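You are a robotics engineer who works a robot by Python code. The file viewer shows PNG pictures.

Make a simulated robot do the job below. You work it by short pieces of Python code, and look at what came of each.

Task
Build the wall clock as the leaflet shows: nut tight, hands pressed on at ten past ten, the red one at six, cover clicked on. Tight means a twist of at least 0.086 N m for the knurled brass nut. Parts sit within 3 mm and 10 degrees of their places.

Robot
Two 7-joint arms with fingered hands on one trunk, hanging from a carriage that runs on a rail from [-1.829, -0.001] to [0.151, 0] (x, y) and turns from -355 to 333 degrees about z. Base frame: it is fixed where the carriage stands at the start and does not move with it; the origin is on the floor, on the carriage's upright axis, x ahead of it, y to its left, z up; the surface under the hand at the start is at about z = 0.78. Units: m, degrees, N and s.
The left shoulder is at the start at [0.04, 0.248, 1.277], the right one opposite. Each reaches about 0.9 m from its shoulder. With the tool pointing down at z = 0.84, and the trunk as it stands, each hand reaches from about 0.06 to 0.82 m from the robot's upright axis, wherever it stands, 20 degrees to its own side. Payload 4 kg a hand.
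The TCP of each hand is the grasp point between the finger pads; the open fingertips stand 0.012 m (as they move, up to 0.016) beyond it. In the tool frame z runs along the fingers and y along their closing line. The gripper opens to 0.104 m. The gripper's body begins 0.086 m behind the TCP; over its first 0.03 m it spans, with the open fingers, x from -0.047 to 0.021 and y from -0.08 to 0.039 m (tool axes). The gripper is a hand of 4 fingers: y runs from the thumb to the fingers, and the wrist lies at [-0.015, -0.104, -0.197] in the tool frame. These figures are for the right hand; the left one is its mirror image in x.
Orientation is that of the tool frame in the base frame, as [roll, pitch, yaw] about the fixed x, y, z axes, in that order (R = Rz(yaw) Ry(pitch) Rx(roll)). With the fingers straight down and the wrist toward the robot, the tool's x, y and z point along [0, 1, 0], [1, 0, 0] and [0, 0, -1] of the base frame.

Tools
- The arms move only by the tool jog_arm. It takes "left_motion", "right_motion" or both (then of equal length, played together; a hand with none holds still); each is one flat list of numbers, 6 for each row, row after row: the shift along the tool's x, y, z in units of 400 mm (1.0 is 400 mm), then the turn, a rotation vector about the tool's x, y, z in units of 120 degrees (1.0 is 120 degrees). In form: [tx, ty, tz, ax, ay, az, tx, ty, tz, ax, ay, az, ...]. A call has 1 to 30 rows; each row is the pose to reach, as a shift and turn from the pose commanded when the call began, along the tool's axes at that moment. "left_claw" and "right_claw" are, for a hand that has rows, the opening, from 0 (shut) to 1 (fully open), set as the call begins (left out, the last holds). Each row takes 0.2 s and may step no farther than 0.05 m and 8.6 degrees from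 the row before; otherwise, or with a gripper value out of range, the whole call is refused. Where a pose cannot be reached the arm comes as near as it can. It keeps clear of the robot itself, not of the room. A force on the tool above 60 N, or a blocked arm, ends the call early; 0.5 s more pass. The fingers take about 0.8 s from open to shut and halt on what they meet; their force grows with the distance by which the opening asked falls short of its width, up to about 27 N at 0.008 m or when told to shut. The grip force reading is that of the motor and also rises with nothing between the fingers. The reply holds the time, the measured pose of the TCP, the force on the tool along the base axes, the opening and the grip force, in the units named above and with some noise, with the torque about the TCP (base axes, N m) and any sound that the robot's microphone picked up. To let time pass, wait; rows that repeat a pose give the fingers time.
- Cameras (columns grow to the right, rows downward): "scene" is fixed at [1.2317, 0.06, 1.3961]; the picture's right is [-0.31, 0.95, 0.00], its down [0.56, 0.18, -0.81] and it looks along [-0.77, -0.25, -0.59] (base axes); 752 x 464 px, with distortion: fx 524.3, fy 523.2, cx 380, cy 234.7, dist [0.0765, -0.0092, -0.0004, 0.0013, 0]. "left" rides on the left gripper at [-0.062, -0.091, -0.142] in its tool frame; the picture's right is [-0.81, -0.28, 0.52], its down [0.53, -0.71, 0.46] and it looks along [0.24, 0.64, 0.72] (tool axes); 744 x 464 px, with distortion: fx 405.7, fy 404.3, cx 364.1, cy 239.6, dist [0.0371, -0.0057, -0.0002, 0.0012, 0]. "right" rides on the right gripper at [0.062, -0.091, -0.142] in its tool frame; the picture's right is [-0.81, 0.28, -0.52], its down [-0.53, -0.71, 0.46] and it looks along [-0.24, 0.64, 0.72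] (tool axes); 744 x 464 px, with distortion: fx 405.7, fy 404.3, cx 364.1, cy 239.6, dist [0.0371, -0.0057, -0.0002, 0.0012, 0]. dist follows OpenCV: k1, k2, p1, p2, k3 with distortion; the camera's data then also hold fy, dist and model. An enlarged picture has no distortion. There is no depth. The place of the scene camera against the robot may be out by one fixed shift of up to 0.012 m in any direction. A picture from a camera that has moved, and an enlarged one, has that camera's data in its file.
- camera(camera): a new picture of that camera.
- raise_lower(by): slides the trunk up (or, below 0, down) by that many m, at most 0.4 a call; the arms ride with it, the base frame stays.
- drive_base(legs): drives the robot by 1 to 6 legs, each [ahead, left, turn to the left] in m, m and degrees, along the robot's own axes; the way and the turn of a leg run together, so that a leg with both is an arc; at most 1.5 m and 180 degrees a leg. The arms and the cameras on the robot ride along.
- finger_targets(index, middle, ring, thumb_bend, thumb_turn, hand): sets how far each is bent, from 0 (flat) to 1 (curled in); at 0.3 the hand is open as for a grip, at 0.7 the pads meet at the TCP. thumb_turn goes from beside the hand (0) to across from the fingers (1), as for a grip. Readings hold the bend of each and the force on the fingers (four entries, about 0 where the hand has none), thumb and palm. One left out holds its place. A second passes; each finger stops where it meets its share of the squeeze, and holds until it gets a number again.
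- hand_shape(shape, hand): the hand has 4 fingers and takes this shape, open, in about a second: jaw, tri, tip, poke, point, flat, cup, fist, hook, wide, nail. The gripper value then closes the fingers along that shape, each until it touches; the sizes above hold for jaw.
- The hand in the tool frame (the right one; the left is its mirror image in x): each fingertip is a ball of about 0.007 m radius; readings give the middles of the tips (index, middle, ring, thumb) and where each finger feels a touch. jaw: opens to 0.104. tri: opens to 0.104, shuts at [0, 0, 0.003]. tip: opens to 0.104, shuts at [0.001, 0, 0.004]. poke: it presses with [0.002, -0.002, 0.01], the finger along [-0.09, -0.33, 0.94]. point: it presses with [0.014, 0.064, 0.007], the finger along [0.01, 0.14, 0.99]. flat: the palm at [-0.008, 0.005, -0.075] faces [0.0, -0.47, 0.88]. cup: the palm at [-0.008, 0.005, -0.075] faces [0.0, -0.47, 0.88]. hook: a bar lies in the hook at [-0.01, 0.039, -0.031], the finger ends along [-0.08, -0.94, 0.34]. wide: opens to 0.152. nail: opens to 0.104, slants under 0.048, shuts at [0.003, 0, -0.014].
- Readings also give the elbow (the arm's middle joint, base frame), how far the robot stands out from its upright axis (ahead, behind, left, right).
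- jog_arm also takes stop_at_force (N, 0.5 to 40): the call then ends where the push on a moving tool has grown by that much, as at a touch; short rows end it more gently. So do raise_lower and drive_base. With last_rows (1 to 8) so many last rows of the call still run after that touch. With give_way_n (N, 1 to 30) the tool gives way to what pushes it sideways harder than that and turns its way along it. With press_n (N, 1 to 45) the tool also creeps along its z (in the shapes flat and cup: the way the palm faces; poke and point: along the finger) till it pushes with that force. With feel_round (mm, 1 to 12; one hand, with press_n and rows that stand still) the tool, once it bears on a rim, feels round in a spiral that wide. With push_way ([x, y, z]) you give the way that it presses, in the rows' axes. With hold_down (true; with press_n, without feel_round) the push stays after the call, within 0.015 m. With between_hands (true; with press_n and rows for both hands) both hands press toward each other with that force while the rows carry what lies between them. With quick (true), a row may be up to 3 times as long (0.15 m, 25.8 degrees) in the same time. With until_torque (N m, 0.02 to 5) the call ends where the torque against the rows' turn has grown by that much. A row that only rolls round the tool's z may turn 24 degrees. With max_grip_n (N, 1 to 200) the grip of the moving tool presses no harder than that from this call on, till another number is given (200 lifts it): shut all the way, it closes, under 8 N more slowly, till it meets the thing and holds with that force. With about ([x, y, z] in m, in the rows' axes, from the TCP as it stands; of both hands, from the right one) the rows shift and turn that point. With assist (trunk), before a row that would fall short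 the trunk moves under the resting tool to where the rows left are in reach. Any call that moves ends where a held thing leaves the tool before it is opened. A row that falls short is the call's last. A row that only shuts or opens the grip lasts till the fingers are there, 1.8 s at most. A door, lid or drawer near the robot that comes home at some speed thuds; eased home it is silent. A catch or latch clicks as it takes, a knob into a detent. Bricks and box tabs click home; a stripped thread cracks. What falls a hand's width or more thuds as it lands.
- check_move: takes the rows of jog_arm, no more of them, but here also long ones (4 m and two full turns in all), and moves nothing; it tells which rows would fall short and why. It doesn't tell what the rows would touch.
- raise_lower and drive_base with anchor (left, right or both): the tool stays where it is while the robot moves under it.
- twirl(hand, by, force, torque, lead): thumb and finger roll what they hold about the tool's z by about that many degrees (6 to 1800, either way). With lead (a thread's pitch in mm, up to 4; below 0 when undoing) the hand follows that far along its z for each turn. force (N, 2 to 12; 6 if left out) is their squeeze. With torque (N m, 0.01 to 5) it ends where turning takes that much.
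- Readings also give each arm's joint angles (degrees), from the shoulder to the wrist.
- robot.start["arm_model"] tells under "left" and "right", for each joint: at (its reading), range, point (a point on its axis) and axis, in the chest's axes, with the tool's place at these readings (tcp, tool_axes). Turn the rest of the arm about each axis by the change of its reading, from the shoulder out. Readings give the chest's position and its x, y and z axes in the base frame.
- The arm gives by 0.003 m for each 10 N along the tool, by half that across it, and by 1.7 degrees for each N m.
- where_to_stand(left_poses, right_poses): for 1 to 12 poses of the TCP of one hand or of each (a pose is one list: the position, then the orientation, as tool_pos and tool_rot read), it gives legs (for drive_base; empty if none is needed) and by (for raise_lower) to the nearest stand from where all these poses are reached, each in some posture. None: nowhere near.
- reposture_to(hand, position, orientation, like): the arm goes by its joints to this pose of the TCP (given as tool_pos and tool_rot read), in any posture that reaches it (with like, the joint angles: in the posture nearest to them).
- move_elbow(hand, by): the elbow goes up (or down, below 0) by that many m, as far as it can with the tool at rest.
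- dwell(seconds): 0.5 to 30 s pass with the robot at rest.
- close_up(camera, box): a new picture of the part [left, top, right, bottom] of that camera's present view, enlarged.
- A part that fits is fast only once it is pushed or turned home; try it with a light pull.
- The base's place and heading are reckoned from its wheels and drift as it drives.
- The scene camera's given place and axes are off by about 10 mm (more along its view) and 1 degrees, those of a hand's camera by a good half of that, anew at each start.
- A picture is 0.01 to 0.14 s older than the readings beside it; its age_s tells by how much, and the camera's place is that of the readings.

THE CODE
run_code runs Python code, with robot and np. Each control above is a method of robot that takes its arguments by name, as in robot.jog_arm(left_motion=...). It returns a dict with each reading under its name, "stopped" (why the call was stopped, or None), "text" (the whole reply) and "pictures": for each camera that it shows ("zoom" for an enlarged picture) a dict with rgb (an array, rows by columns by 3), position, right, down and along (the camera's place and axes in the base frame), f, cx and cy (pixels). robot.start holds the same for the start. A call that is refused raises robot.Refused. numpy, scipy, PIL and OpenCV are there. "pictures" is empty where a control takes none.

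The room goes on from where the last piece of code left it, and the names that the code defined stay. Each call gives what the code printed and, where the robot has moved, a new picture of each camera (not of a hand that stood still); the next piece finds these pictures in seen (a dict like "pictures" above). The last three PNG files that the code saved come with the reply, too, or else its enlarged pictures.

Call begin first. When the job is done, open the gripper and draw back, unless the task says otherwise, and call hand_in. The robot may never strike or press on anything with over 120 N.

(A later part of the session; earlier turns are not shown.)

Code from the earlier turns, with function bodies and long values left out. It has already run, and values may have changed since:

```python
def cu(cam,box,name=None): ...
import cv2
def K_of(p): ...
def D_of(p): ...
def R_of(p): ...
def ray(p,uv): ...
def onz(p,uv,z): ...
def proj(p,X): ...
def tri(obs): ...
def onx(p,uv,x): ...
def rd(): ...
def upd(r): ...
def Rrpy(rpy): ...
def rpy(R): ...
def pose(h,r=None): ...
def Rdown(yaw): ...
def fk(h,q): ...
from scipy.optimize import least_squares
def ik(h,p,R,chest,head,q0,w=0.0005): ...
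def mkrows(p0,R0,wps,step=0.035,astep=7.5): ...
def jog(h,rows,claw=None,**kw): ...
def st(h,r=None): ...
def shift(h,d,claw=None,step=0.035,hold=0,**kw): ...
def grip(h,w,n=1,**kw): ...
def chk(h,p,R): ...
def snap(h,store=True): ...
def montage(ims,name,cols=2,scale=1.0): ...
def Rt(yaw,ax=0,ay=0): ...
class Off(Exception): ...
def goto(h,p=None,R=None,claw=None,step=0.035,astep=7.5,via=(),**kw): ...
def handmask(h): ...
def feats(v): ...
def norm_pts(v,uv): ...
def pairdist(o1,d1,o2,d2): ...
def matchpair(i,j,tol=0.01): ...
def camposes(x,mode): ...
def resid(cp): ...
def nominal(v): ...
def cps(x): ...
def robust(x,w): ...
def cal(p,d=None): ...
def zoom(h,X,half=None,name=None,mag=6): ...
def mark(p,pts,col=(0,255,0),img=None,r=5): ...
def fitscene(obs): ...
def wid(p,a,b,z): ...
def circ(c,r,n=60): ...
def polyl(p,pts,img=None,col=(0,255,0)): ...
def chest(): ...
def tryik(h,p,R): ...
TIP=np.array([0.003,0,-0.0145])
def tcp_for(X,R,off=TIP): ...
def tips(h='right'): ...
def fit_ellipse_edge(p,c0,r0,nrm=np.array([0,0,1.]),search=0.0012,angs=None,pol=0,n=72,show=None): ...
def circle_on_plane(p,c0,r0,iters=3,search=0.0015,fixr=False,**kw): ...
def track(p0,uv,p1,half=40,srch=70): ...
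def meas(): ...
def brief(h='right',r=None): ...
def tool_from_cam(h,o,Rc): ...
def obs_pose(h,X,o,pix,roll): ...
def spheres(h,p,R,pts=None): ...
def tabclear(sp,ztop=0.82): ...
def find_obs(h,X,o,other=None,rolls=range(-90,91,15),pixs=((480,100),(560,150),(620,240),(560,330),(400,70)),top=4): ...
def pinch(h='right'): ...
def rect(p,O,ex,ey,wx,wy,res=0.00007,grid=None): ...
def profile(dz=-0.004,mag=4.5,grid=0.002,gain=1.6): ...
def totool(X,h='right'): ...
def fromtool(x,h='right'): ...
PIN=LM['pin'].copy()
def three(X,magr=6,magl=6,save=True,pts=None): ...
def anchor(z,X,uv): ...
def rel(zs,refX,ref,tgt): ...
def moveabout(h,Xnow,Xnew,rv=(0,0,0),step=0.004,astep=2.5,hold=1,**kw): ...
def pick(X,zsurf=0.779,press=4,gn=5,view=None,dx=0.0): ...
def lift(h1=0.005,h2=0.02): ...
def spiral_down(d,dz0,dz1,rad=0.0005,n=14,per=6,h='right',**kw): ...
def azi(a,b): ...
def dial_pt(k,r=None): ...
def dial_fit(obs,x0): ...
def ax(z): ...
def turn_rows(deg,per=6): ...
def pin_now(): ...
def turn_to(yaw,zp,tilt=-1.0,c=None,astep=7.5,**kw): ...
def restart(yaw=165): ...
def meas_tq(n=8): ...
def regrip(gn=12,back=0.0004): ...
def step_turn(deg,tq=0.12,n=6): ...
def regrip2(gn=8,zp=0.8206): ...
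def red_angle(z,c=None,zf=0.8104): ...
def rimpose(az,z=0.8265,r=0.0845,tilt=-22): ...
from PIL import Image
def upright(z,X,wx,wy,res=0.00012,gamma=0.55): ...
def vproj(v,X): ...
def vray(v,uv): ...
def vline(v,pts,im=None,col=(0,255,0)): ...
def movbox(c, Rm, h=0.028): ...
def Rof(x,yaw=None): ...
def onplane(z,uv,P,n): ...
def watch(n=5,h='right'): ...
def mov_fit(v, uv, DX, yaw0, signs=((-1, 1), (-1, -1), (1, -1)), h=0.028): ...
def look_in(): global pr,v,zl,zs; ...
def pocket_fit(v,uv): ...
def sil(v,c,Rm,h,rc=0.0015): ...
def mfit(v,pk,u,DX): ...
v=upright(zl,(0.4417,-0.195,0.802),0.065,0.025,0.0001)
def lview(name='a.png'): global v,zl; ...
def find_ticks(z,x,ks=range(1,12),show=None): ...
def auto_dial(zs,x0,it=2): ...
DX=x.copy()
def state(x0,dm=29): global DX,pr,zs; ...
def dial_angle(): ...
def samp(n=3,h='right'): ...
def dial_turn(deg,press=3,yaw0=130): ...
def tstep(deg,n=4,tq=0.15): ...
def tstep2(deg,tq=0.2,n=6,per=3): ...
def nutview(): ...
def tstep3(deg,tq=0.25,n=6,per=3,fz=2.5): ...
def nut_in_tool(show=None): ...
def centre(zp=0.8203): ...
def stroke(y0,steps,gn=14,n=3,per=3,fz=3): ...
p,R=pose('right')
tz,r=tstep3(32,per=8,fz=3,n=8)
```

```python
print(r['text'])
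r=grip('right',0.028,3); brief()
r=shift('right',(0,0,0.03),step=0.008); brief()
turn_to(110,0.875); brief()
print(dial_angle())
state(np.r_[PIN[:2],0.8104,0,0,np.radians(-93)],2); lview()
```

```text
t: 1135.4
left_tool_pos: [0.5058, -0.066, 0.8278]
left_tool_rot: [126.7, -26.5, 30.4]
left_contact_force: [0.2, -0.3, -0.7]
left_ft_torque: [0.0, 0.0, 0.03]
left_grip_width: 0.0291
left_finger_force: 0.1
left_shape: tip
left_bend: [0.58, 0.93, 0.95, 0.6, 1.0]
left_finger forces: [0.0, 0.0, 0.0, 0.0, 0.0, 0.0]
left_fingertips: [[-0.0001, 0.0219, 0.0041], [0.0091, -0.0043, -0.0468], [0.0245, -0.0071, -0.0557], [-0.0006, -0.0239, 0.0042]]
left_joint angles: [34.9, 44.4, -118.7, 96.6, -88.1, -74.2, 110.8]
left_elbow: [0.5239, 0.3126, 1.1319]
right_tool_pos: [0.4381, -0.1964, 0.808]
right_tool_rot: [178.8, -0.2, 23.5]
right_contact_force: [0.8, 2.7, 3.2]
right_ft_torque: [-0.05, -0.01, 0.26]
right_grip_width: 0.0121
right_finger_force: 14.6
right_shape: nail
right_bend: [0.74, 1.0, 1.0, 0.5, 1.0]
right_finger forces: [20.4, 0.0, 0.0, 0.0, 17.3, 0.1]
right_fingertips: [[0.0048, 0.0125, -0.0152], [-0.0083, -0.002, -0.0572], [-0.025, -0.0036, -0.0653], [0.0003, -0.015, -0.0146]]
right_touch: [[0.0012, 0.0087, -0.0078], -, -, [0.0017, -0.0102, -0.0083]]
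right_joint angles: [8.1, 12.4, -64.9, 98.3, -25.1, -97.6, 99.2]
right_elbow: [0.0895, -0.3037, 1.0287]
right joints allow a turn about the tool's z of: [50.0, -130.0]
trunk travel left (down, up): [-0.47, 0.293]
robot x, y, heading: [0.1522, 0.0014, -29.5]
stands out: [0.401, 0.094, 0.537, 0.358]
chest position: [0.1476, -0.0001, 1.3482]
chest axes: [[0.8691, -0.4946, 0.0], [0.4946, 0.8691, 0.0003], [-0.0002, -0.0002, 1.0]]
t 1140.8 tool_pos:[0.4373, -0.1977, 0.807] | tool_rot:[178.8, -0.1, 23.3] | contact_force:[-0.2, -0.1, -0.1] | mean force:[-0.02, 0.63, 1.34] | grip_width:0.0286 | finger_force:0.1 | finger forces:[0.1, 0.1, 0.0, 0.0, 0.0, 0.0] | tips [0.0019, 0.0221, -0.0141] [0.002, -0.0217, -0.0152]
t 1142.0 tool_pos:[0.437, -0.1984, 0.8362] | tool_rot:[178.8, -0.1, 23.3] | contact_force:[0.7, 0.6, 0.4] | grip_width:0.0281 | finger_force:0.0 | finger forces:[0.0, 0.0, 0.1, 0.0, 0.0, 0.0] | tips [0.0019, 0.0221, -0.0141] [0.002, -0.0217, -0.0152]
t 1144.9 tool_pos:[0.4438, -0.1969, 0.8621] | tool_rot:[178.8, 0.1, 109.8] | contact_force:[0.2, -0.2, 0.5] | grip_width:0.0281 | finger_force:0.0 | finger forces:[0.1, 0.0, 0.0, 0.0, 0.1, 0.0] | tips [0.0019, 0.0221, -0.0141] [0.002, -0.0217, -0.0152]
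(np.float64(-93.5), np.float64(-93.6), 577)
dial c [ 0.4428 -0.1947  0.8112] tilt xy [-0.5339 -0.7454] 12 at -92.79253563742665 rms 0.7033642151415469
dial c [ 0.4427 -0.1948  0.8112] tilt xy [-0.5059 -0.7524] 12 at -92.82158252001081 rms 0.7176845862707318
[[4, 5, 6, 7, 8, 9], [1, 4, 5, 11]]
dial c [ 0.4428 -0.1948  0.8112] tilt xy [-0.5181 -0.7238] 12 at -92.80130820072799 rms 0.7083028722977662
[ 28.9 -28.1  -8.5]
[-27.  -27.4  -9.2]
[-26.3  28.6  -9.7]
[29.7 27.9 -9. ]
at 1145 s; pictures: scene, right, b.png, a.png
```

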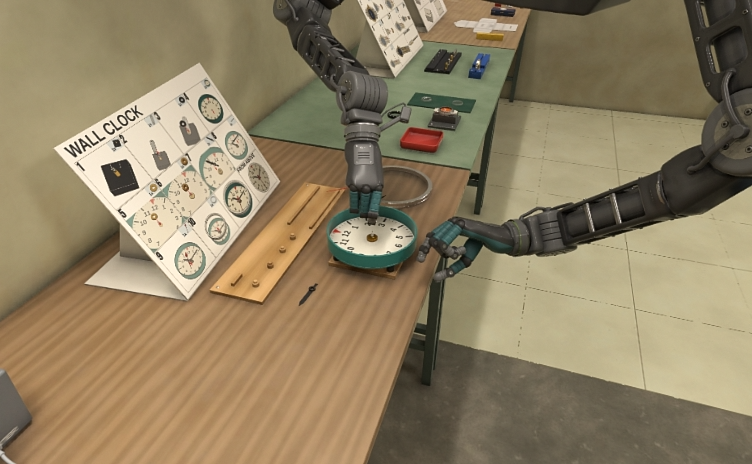

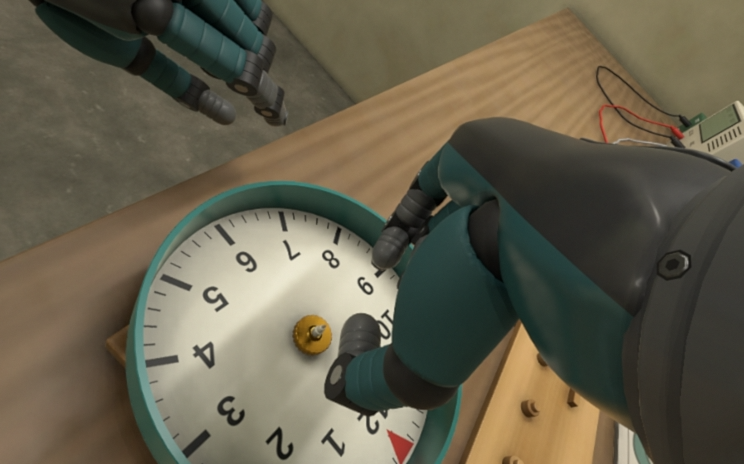

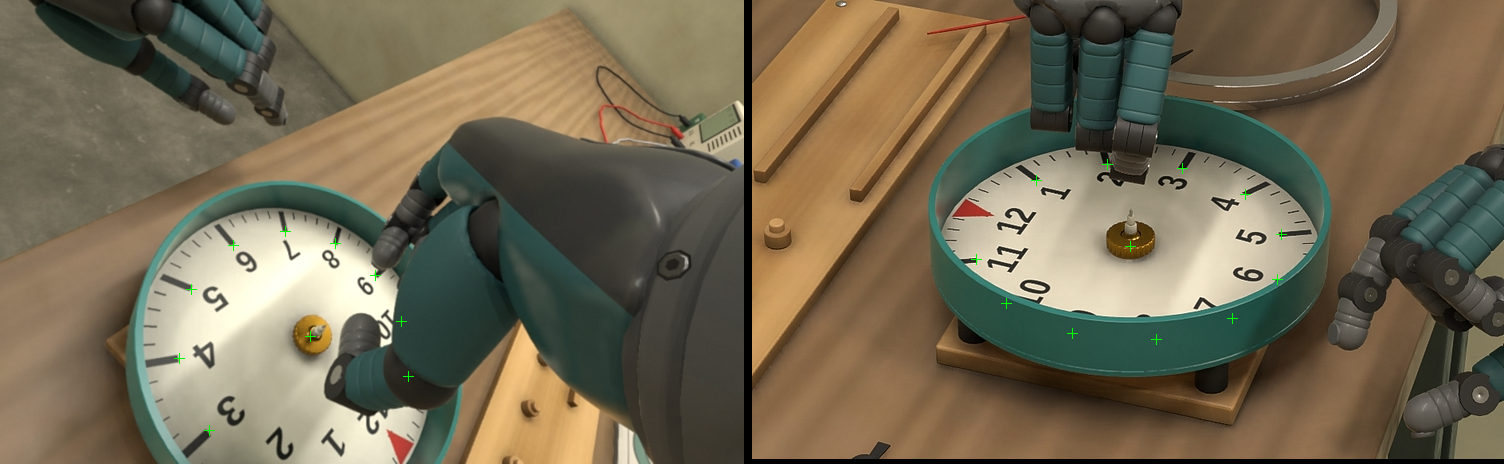

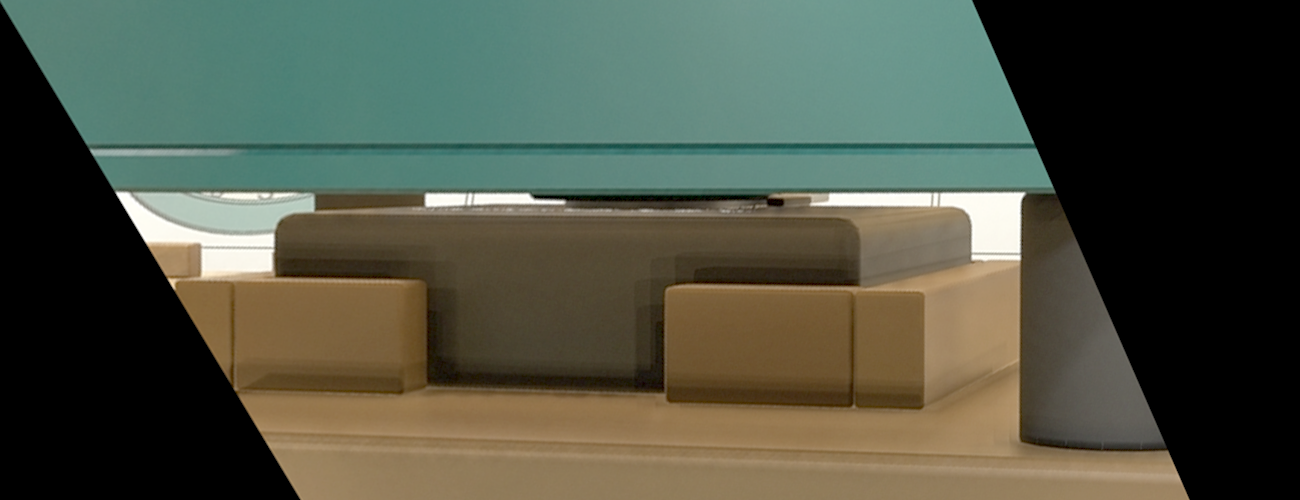

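```python
pk=pocket_fit(v,[(233,281),(234,391),(853,291),(854,406),(481,256),(482,342),(980,261)])
m=mfit(v,pk,(275,858,972),np.r_[DX[:3],0,0,DX[5]])
Rh=Rt(143,-1.5,0); oth=spheres('right',tcp_for(PIN+[0,0,0.005],Rh),Rh)+spheres('right',tcp_for(PIN+[0,0,0.005],Rt(208,-1.5,0)),Rt(208,-1.5,0))
for o in [(0.31,-0.01,0.925),(0.34,0.0,0.92),(0.28,-0.04,0.92)]:
    print(o); res=find_obs('left',np.r_[PIN[:2],0.824],o,other=oth,rolls=range(-15,91,15),pixs=((480,100),(560,150),(620,240),(560,330)),top=4)
```

```text
pocket [ -2.9742 -22.9595   0.0286   0.0059   0.0098] [ 0.7  1.3  0.3 -0.1  1.2  2.5 -0.1  4.7 -0.  -3.4 -0.8 -3.5 -1.4 -1.5]
yaw,dx,h [-90.3229   0.0012   0.0281] centre [-0.0001  0.0001  0.0008]
(0.31, -0.01, 0.925)
7 ((560, 330), 60, np.float64(0.12), np.float64(0.02)) [ 0.4419 -0.1289  0.9254] [134. -27.  25.] [  40.   45. -117.  121.  -72.  -69.   84.]
13 ((620, 240), 60, np.float64(0.125), np.float64(0.042)) [ 0.4655 -0.0956  0.9285] [134. -30.  38.] [  34.   45. -113.  122.  -70.  -80.   79.]
14 ((560, 330), 45, np.float64(0.11), np.float64(0.025)) [ 0.4528 -0.1149  0.9141] [132. -14.  31.] [  37.   46. -115.  118.  -74.  -72.  101.]
19 ((620, 240), 75, np.float64(0.125), np.float64(0.037)) [ 0.4532 -0.1132  0.9446] [134. -44.  32.] [  37.   43. -115.  123.  -70.  -78.   64.]
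(0.34, 0.0, 0.92)
7 ((620, 240), 60, np.float64(0.121), np.float64(0.033)) [ 0.4823 -0.1062  0.9246] [133. -30.  30.] [  41.   48. -117.  121.  -71.  -71.   85.]
15 ((620, 240), 45, np.float64(0.103), np.float64(0.042)) [ 0.4915 -0.0913  0.9041] [135. -16.  36.] [  38.   49. -115.  118.  -70.  -73.  100.]
18 ((620, 240), 75, np.float64(0.124), np.float64(0.027)) [ 0.4676 -0.1218  0.9407] [133. -44.  24.] [  44.   46. -119.  122.  -71.  -70.   70.]
20 ((560, 150), 60, np.float64(0.101), np.float64(0.027)) [ 0.4931 -0.0859  0.8933] [146. -30.  31.] [  41.   47. -116.  122.  -56.  -74.   79.]
(0.28, -0.04, 0.92)
19 ((560, 330), 45, np.float64(0.106), np.float64(0.021)) [ 0.44   -0.1165  0.9114] [131. -14.  42.] [  24.   40. -106.  116.  -75.  -80.   94.]
22 ((620, 240), 60, np.float64(0.112), np.float64(0.041)) [ 0.4487 -0.0951  0.9256] [133. -30.  49.] [  20.   39. -102.  118.  -73.  -87.   73.]
24 ((620, 240), 75, np.float64(0.112), np.float64(0.036)) [ 0.4397 -0.1145  0.9418] [133. -44.  43.] [  24.   37. -105.  119.  -72.  -86.   57.]
29 ((620, 240), 45, np.float64(0.103), np.float64(0.044)) [ 0.4528 -0.0782  0.9051] [134. -16.  54.] [  18.   40. -101.  116.  -72.  -90.   89.]
at 1145 s; pictures: none, as the robot has not moved
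```

```python
pL,RL=obs_pose('left',np.r_[PIN[:2],0.824],(0.31,-0.005,0.92),(610,225),48); print(pL,rpy(RL)); tryik('left',pL,RL)
print(min(np.linalg.norm(a-b)-ra-rb for a,ra in spheres('left',pL,RL) for b,rb in oth))
Rh=Rt(175,-1.5,0); Hx=np.array([0.576,-0.259,0.7824])
ph=tcp_for(Hx+[0,0,0.035],Rh); tryik('right',ph,Rh)
goto('right',ph,Rh,claw=0.018/0.104,via=[(ph+[0,0,0.06],Rh)],step=0.02); brief()
goto('left',pL,RL,via=[(pose('left')[0]+[0,0.01,0.05],pose('left')[1])],step=0.02,astep=6); st('left')
zr=zoom('right',Hx+[0.01,0,0],mag=3,name='a.png'); zs=zoom('scene',Hx,mag=6,name='b.png'); zl=zoom('left',PIN-[0,0,0.008],mag=6,name='c.png')
```

```text
[ 0.4716 -0.0773  0.9056] [135.1587 -18.7293  42.2254]
left [  31.   47. -112.  120.  -69.  -81.   93.] 0.0 0.0 elbow [0.5133 0.3258 1.1337] wrist [0.3232 0.0758 0.9732]
0.04830068558509754
right [ 53.  11. -84.  47. 106. -62. -95.] 0.0 0.0 elbow [ 0.2709 -0.3946  1.1576] wrist [ 0.5843 -0.3694  0.9974]
t 1148.0 tool_pos:[0.5802, -0.2584, 0.8014] | tool_rot:[178.5, -0.2, 175.2] | contact_force:[0.5, 1.0, -0.6] | grip_width:0.0173 | finger_force:0.0 | finger forces:[0.1, 0.0, 0.1, 0.0, 0.1, 0.0] | tips [0.0028, 0.0156, -0.0145] [0.0021, -0.0166, -0.0149]
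left t 1149.8 pos [0.471, -0.0764, 0.9058] rot [135.1, -18.7, 42.2] F [-0.4, -0.2, 0.7] w 0.0291 gf 0.0 ff [0.0, 0.0, 0.0, 0.0, 0.0, 0.0] q [31.4, 46.7, -112.0, 119.5, -69.7, -81.3, 92.8]
at 1150 s; pictures: scene, right, left, a.png, b.png, c.png
```

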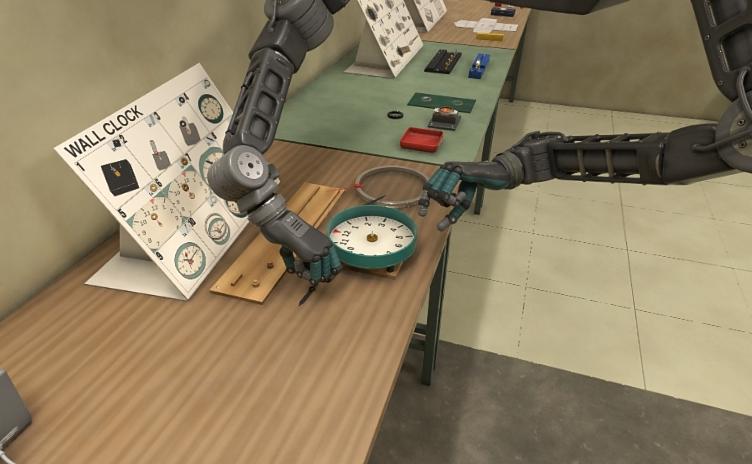

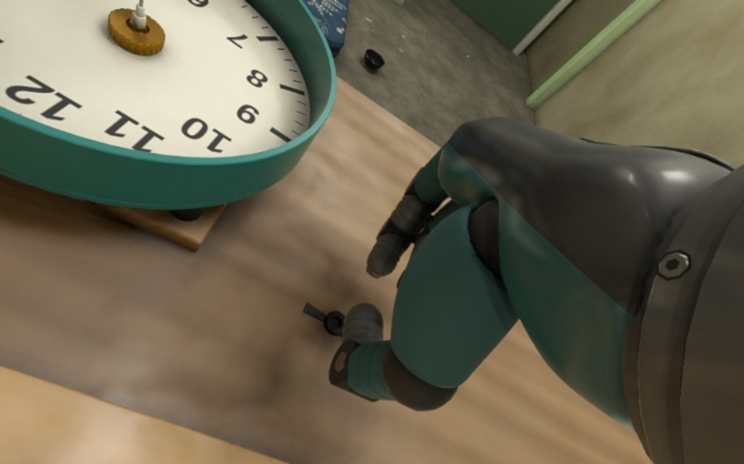

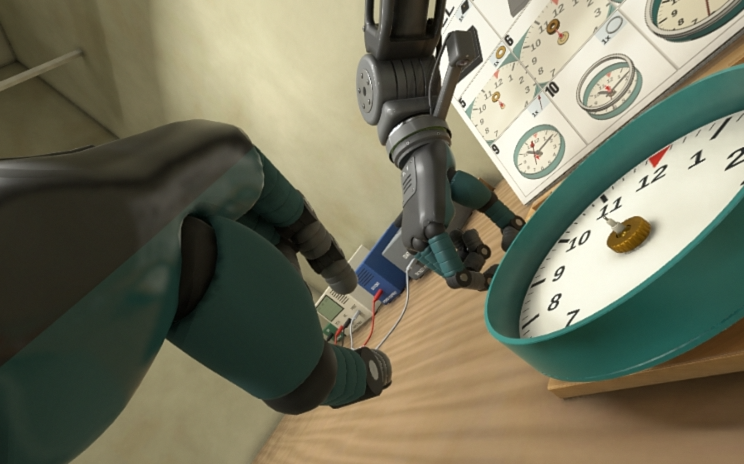

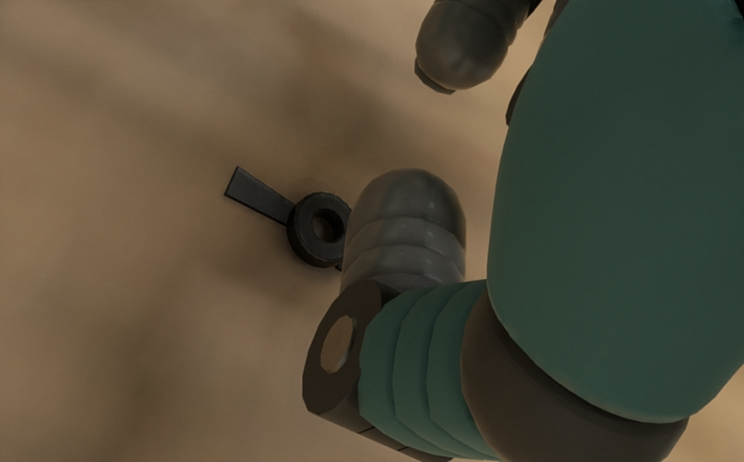

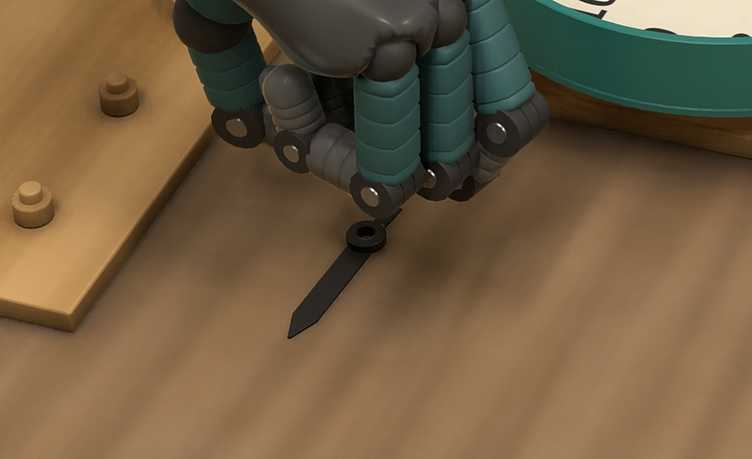

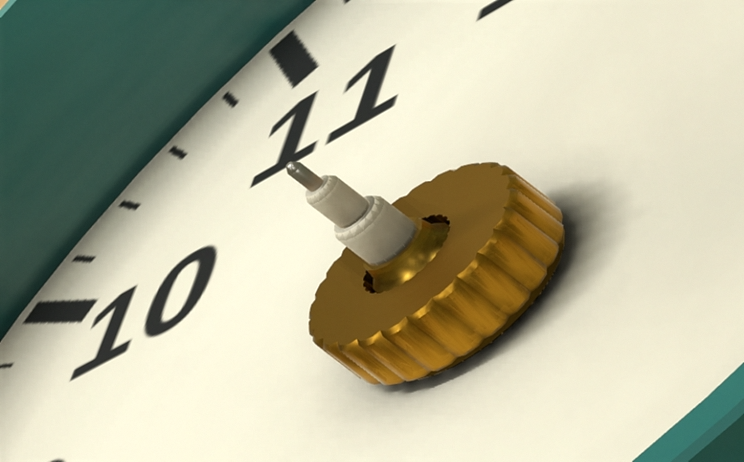

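```python
a=onz(zr,(326,225),0.7824); b=onz(zs,(366,232),0.7824); X,e=tri([(zr,(326,225)),(zs,(366,232))]); print(a,b,X,e)
tipb=onz(zs,(290,337),0.7797); tail=onz(zr,(231,181),0.7797); print('az scene',azi(b,tipb) if False else np.degrees(np.arctan2(*(tipb-b)[[1,0]])),'az right',np.degrees(np.arctan2(*(a-tail)[[1,0]])))
print(onz(zl,(291,166),0.8292), proj(zl,PIN))
Hx=np.r_[a[:2],0.7824]
r=shift('right',np.r_[Hx[:2],0.7965]-pinch(),step=0.005,hold=2); print(pinch())
zr=zoom('right',Hx,mag=5); Image.fromarray(mark(zr,[Hx,np.r_[pinch()[:2],0.7824]])).save('a.png')
```

```text
[ 0.5779 -0.2612  0.7824] [ 0.5764 -0.2619  0.7824] [ 0.5774 -0.2615  0.7833] [0.00016944397652240832, 0.0001694439765224803]
az scene -4.783245716092818 az right -4.2931325487671845
[ 0.4436 -0.1984  0.8292] [300.9355 177.869 ]
[ 0.5761 -0.2609  0.7954]
at 1151 s; pictures: scene, right, a.png
```

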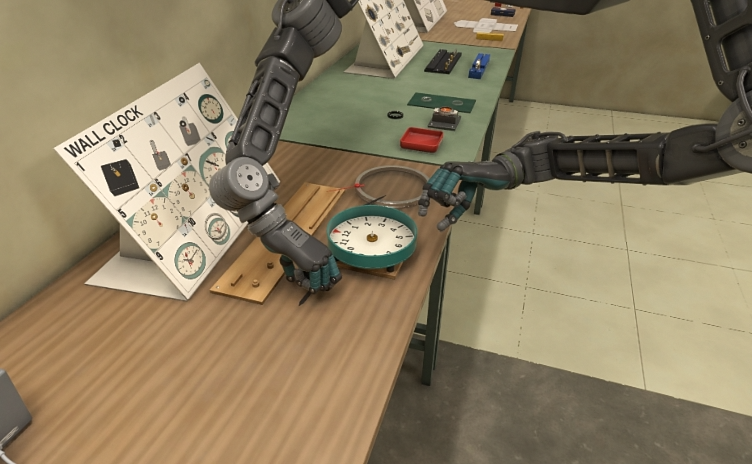

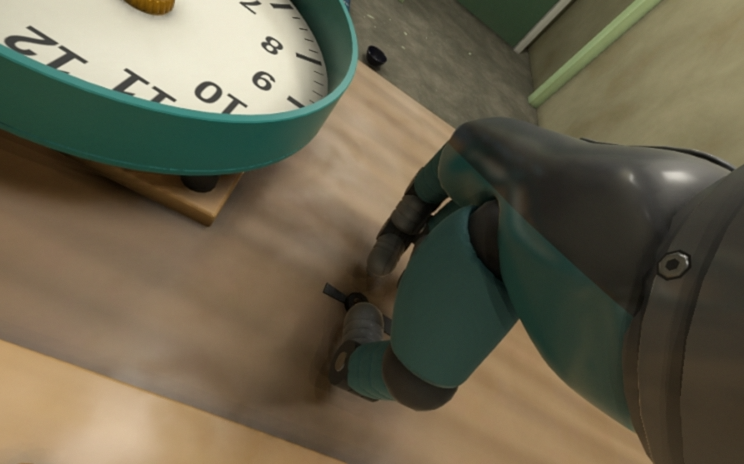

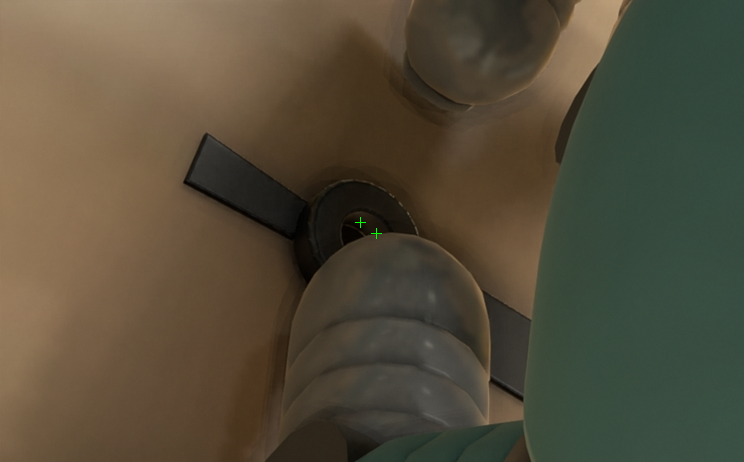

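```python
Hx=onz(zr,(364,235),0.7824); print(Hx,pinch())
pick(Hx,press=3,gn=7)
ok=lift()
zr=zoom('right',fromtool(TIP+[0,0,0.005]),mag=5,name='a.png'); zs=zoom('scene',fromtool(TIP+[0,0,0.005]),mag=6,name='b.png')
```

```text
[ 0.5767 -0.262   0.7824] [ 0.5761 -0.2609  0.7954]
pinch [ 0.5765 -0.2608  0.7913] target [ 0.5767 -0.262   0.7824]
t 1153.2 tool_pos:[0.5792, -0.2617, 0.7732] | tool_rot:[178.4, -0.2, 175.3] | contact_force:[-2.1, -0.8, 5.2] | mean force:[-0.14, -0.24, 1.12] | grip_width:0.0181 | finger_force:0.1 | finger forces:[1.3, 0.1, 0.0, 0.0, 3.4, 0.0] | touch:[[0.0074, 0.0116, -0.0064], None, None, [0.0011, -0.0179, -0.0086]] | tips [0.0028, 0.0156, -0.0145] [0.0028, -0.0169, -0.0153]
t 1155.0 tool_pos:[0.5815, -0.2601, 0.7745] | tool_rot:[178.4, -0.2, 175.3] | contact_force:[0.3, -0.1, 5.6] | mean force:[0.16, 0.11, 2.89] | grip_width:0.0076 | finger_force:5.0 | finger forces:[6.2, 0.0, 0.1, 0.0, 5.3, 0.0] | touch:[[0.0042, 0.0047, -0.0096], None, None, [0.0034, -0.0084, -0.0111]] | tips [0.0042, 0.0087, -0.014] [0.0029, -0.013, -0.0155]
t 1158.1 tool_pos:[0.5804, -0.2608, 0.7978] | tool_rot:[178.6, -0.2, 175.1] | contact_force:[-0.5, 0.3, 0.0] | grip_width:0.0056 | finger_force:3.5 | finger forces:[2.8, 0.1, 0.1, 0.1, 2.9, 0.0] | touch:[[0.0034, 0.0038, -0.0079], None, None, [0.0042, -0.0077, -0.0078]] | tips [0.0037, 0.0092, -0.0125] [0.0032, -0.0126, -0.0145]
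at 1158 s; pictures: scene, right, a.png, b.png
```

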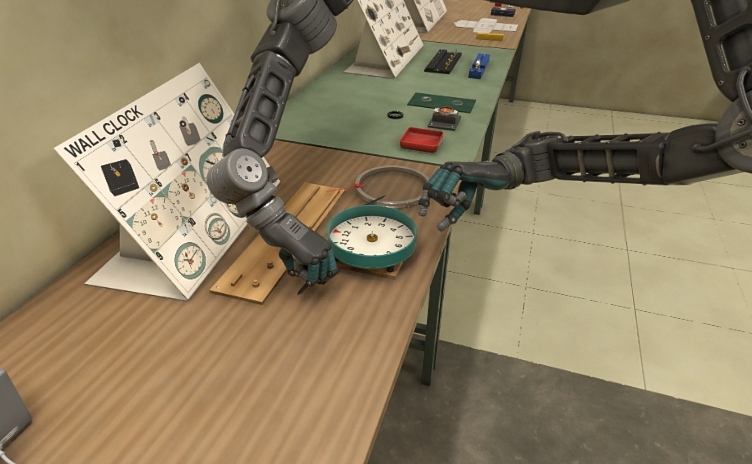

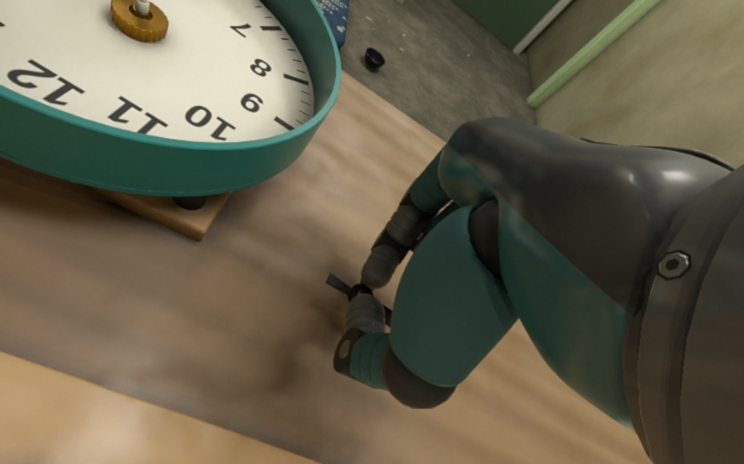

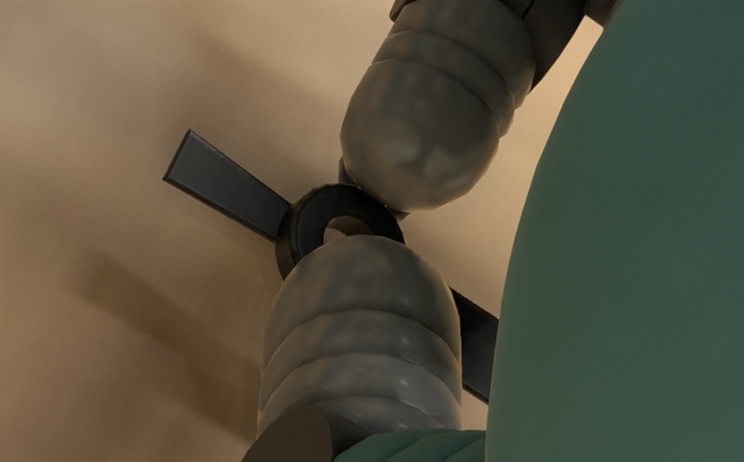

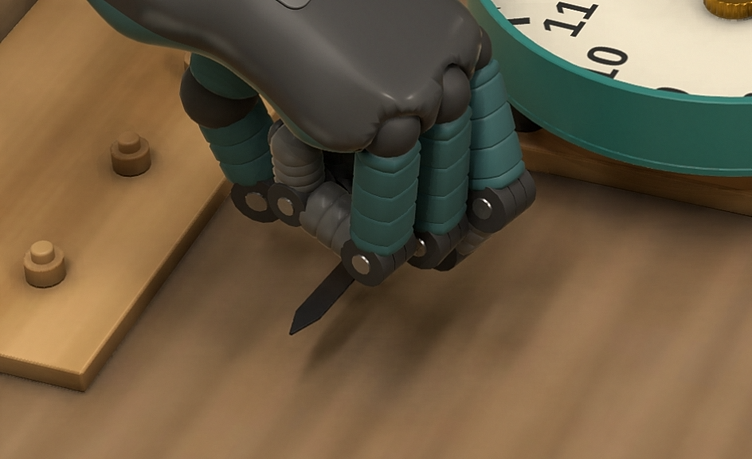

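```python
PIN[:]=[0.4422,-0.1950,0.8292]
HUBT=np.array([0.0035,-0.0018,-0.0095])  # hub's top centre in the tool frame (guess)
p,R=pose('right'); Rp=Rt(143,-1.5,0)
pa=tcp_for(np.r_[PIN[:2],0.858],Rp,HUBT); pb=tcp_for(np.r_[PIN[:2],0.8375],Rp,HUBT)
goto('right',pa,Rp,via=[(np.r_[p[:2],pa[2]],R)],step=0.012,astep=4); brief()
goto('right',pb,Rp,step=0.005); brief()
zs3=three(PIN+[0,0,0.002],magr=6,magl=5)
```

```text
t 1162.2 tool_pos:[0.4445, -0.1976, 0.8469] | tool_rot:[178.5, -0.2, 143.2] | contact_force:[0.5, -1.2, -0.4] | grip_width:0.0056 | finger_force:3.2 | finger forces:[2.7, 0.0, 0.0, 0.0, 2.6, 0.1] | touch:[[0.0037, 0.0041, -0.0081], None, None, [0.0043, -0.0078, -0.0072]] | tips [0.0037, 0.0092, -0.0125] [0.0032, -0.0126, -0.0145]
t 1163.4 tool_pos:[0.4476, -0.1945, 0.826] | tool_rot:[178.3, 0.1, 142.7] | contact_force:[0.2, 0.5, -0.1] | grip_width:0.0056 | finger_force:3.2 | finger forces:[2.6, 0.1, 0.0, 0.0, 2.7, 0.1] | touch:[[0.0044, 0.0042, -0.009], None, None, [0.004, -0.0077, -0.0075]] | tips [0.0037, 0.0092, -0.0125] [0.0032, -0.0126, -0.0145]
at 1163 s; pictures: scene, right, a.png, b.png, c.png
```

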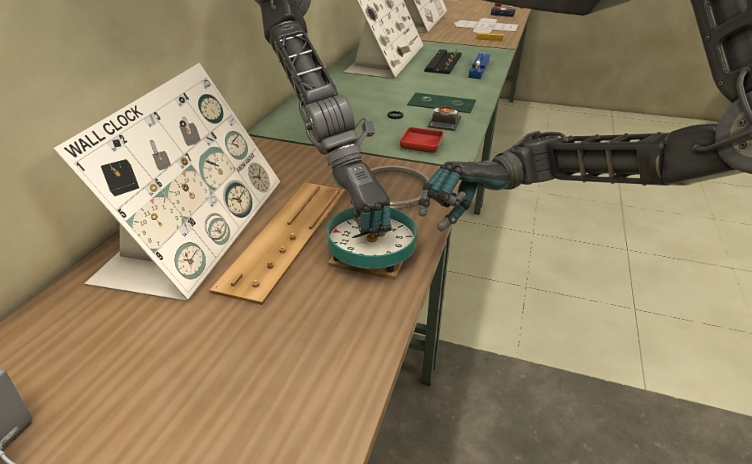

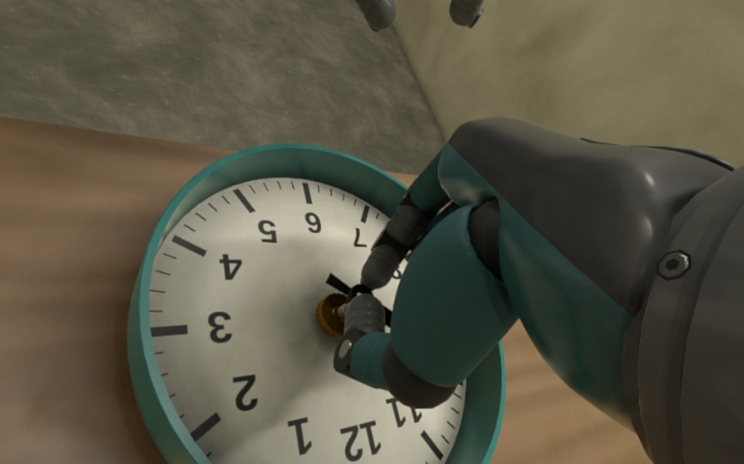

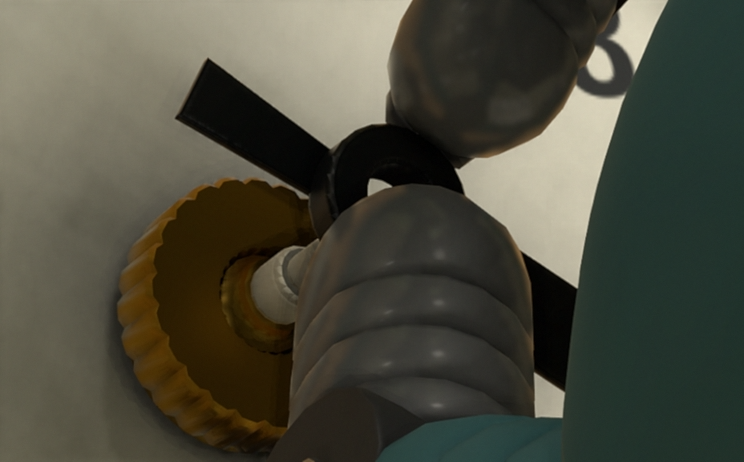

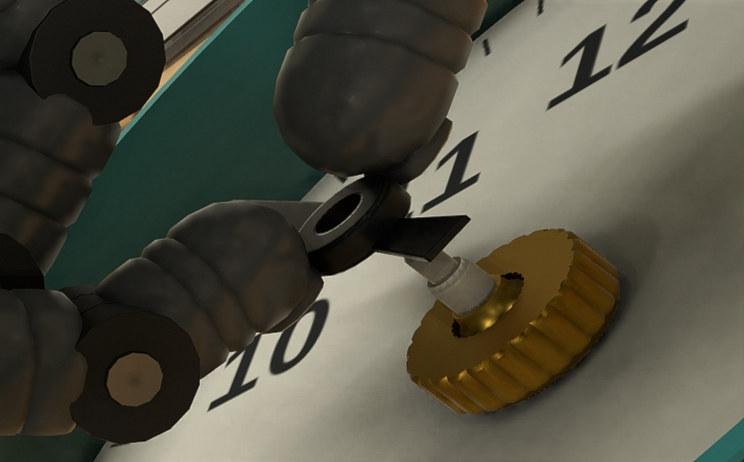

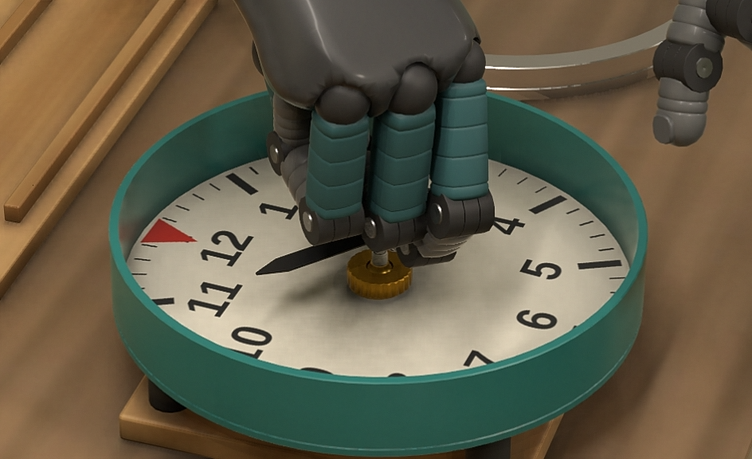

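```python
def bright(im,g=0.5): return (255*(im/255.)**g).astype(np.uint8)
def crop(im,l,t,w,h,s=2,grid=True):
    c=cv2.resize(im[t:t+h,l:l+w],None,fx=s,fy=s,interpolation=cv2.INTER_CUBIC)
    if grid:
        for x in range((l//50+1)*50,l+w,50):
            cv2.line(c,(int((x-l+0.5)*s),0),(int((x-l+0.5)*s),8),(255,255,0),1); cv2.putText(c,str(x),(int((x-l)*s)-12,22),0,0.4,(255,255,0),1)
        for y in range((t//50+1)*50,t+h,50):
            cv2.line(c,(0,int((y-t+0.5)*s)),(8,int((y-t+0.5)*s)),(255,255,0),1); cv2.putText(c,str(y),(10,int((y-t)*s)+5),0,0.4,(255,255,0),1)
    return c
def cdist(z,c,r,n,pts):
    n=np.array(n,float)/np.linalg.norm(n); e1=np.cross(n,[0,1,0.]); e1/=np.linalg.norm(e1); e2=np.cross(n,e1)
    a=np.linspace(0,2*np.pi,361); uv=proj(z,np.array(c)+r*(np.cos(a)[:,None]*e1+np.sin(a)[:,None]*e2))
    out=[]
    for p in pts:
        d=uv-np.array(p,float); k=np.argmin((d[:-1]**2).sum(1)); t=uv[k+1]-uv[k-1 if k else -2]; t/=np.linalg.norm(t); out.append(d[k,0]*t[1]-d[k,1]*t[0])
    return np.array(out)
def circ3(c,r,n):
    n=np.array(n,float)/np.linalg.norm(n); e1=np.cross(n,[0,1,0.]); e1/=np.linalg.norm(e1); e2=np.cross(n,e1)
    a=np.linspace(0,2*np.pi,80); return np.array(c)+r*(np.cos(a)[:,None]*e1+np.sin(a)[:,None]*e2)
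NUTZ=0.8157; NUTR=0.0098
def nut_anchor(z,guess=None):
    """shift the camera so the nut's brass silhouette matches (automatic, visible part only)"""
    return None
def anchor_pts(z,pts,c=None,r=NUTR):
    c=np.r_[PIN[:2],NUTZ] if c is None else c
    def mk(p):
        q=dict(z); q['position']=z['position']+p[0]*np.array(z['right'])+p[1]*np.array(z['down']); return q
    s=least_squares(lambda p:cdist(mk(p),c,r,[0,0,1],pts),[0,0],x_scale=0.001,diff_step=None); print('anchor mm',np.round(s.x*1000,2),'res',np.round(s.fun,1)); return mk(s.x)
zA=anchor_pts(zs3[0],[(151,290),(165,232),(200,192),(250,180),(162,350),(205,402),(268,427)])
zB=anchor_pts(zs3[1],[(407,360),(418,325),(520,238),(560,231),(572,262),(545,310),(490,360),(440,380)])
Hh=fromtool(HUBT); print(Hh)
def over(z,Hh,n=(0,0,1),ro=0.006,ri=0.0026):
    im=bright(z['rgb'],0.55)
    for c,r_,nn,col in ((np.r_[PIN[:2],NUTZ],NUTR,(0,0,1),(0,255,0)),(np.r_[PIN[:2],0.8215],0.0026,(0,0,1),(0,255,0)),(np.r_[PIN[:2],0.826],0.0017,(0,0,1),(0,255,0)),(PIN,0.00075,(0,0,1),(0,255,0))):
        im=polyl(z,circ3(c,r_,nn),im,col)
    if Hh is not None:
        for r_ in (ro,ri): im=polyl(z,circ3(Hh,r_,n),im,(255,0,0))
    return im
montage([crop(over(zA,None),130,100,370,340),crop(over(zB,None),270,100,370,340)],'a.png')
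```

```text
anchor mm [0.69 0.34] res [-2.3 -3.7  2.   6.4  3.3  3.5  1.9]
anchor mm [1.   1.95] res [2.6 3.1 1.1 2.6 1.6 1.7 2.7 1.2]
[ 0.4435 -0.194   0.8354]
at 1163 s; pictures: a.png
```

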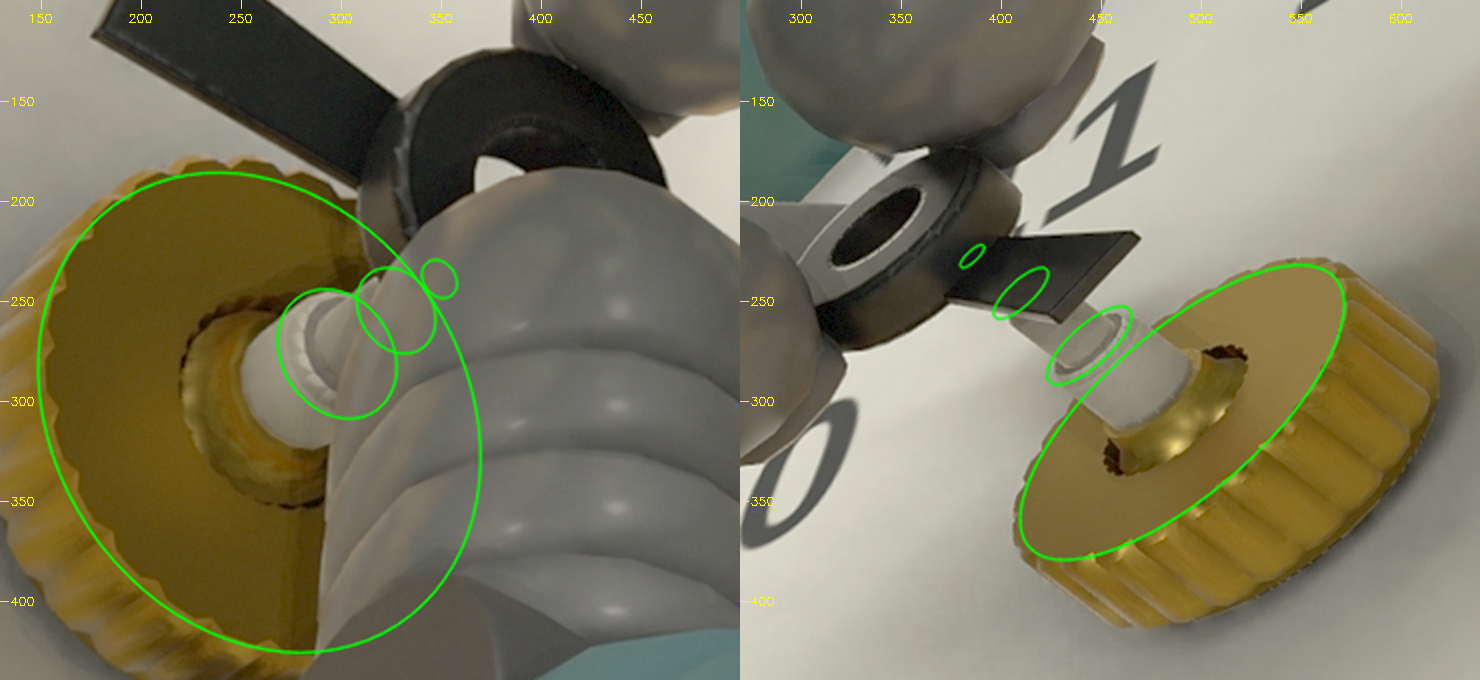

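```python
def hub_fit(obs,X0,prior=0.02):
    def f(p):
        n=np.array([p[3],p[4],1.]); return np.concatenate([cdist(z,p[:3],r_,n,pts) for z,r_,pts in obs]+[p[3:5]/prior*0.1])
    s=least_squares(f,np.r_[X0,0,0],x_scale=[.001]*3+[.02]*2); p=s.x
    print('hub rel pin mm',np.round((p[:3]-PIN)*1000,2),'normal lean xy deg',np.round(np.degrees(p[3:5]),1),'rms',np.sqrt(np.mean(s.fun**2)),'tool',totool(p[:3])); return p[:3],np.array([p[3],p[4],1.])
Hh,nh=hub_fit([(zA,0.0059,[(334,170),(337,205),(350,140),(385,124),(440,148),(461,185)]),(zA,0.0028,[(367,185),(372,168),(395,158),(420,166),(432,182)]),(zB,0.0028,[(315,229),(360,194),(332,205),(345,217),(318,234),(357,192)]),(zB,0.0059,[(372,174),(381,186),(358,223),(325,249)])],Hh)
montage([crop(over(zA,Hh,nh,0.0059,0.0028),130,100,370,340),crop(over(zB,Hh,nh,0.0059,0.0028),270,100,370,340)],'a.png')
T,e=tri([(zA,(193,89)),(zB,(450,238))]); print('tail',T-Hh,e,np.degrees(np.arctan2(*(Hh-T)[[1,0]])))
tp=onz(zs3[2],(257,274),Hh[2]-0.003); print('tip',tp-Hh,np.degrees(np.arctan2(*(tp-Hh)[[1,0]])))
```

```text
hub rel pin mm [2.01 1.16 4.8 ] normal lean xy deg [-1.9 -1.8] rms 3.323568091914087 tool [ 0.0031 -0.0013 -0.008 ]
tail [-0.0132  0.0108 -0.0035] [0.00046219176460535053, 0.00046219176460516714] -39.26672848629153
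tip [ 0.0324 -0.0292 -0.003 ] -42.055654558533824
at 1163 s; pictures: a.png
```

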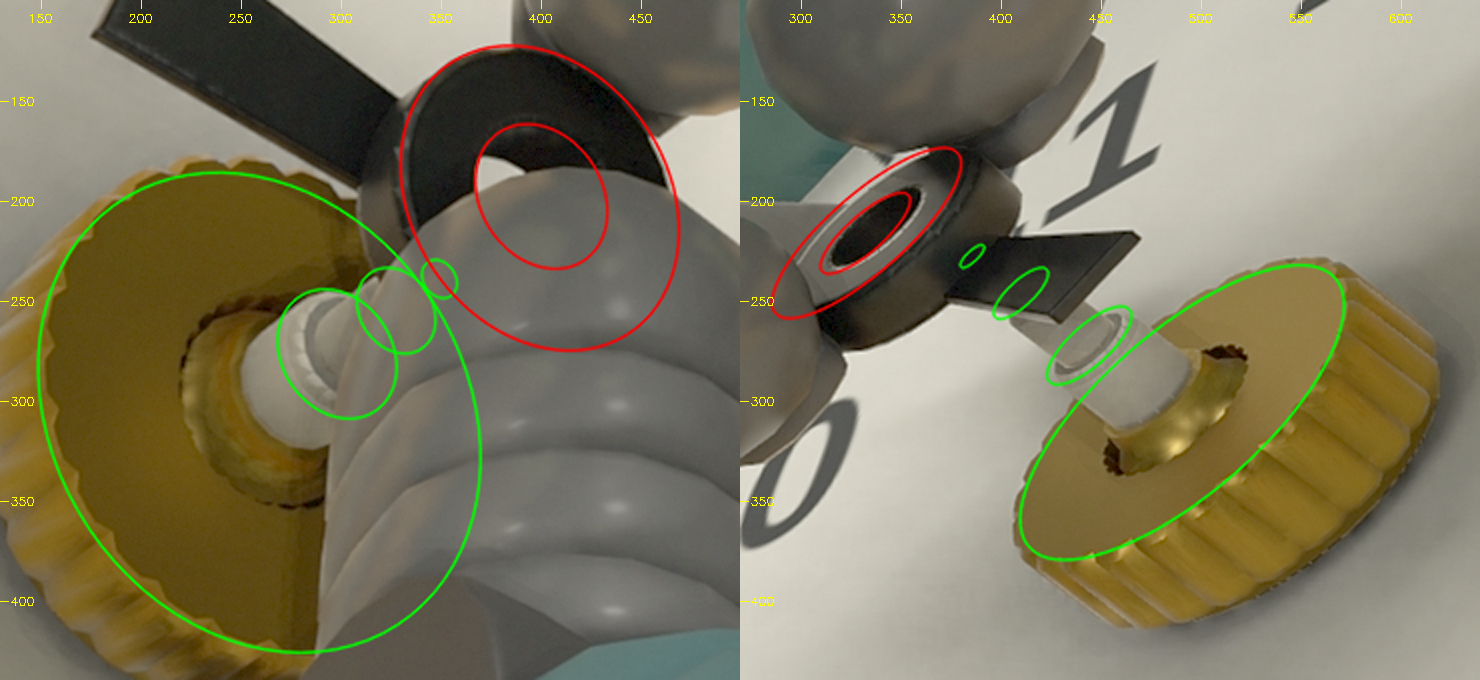

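```python
r=moveabout('right',Hh,Hh+[-0.0018,-0.0009,0],rv=(0,0,3),step=0.001,hold=1)
r=shift('right',(0,0,-0.0038),step=0.001,hold=2); brief()
zs3=three(PIN-[0,0,0.003],magr=6,magl=6,save=False)
montage([crop(bright(zs3[0]['rgb'],0.55),150,60,370,340),crop(bright(zs3[1]['rgb'],0.55),220,80,370,340)],'a.png'); Image.fromarray(zs3[2]['rgb']).save('b.png')
```

```text
t 1165.7 tool_pos:[0.445, -0.1938, 0.8241] | tool_rot:[178.2, 0.1, 145.9] | contact_force:[0.9, -0.7, -0.6] | mean force:[-0.45, -0.54, 0.01] | grip_width:0.0056 | finger_force:3.4 | finger forces:[2.6, 0.0, 0.0, 0.1, 2.9, 0.1] | touch:[[0.0041, 0.004, -0.0082], None, None, [0.0039, -0.0082, -0.0084]] | tips [0.0037, 0.0092, -0.0125] [0.0032, -0.0126, -0.0145]
at 1166 s; pictures: scene, right, a.png, b.png
```

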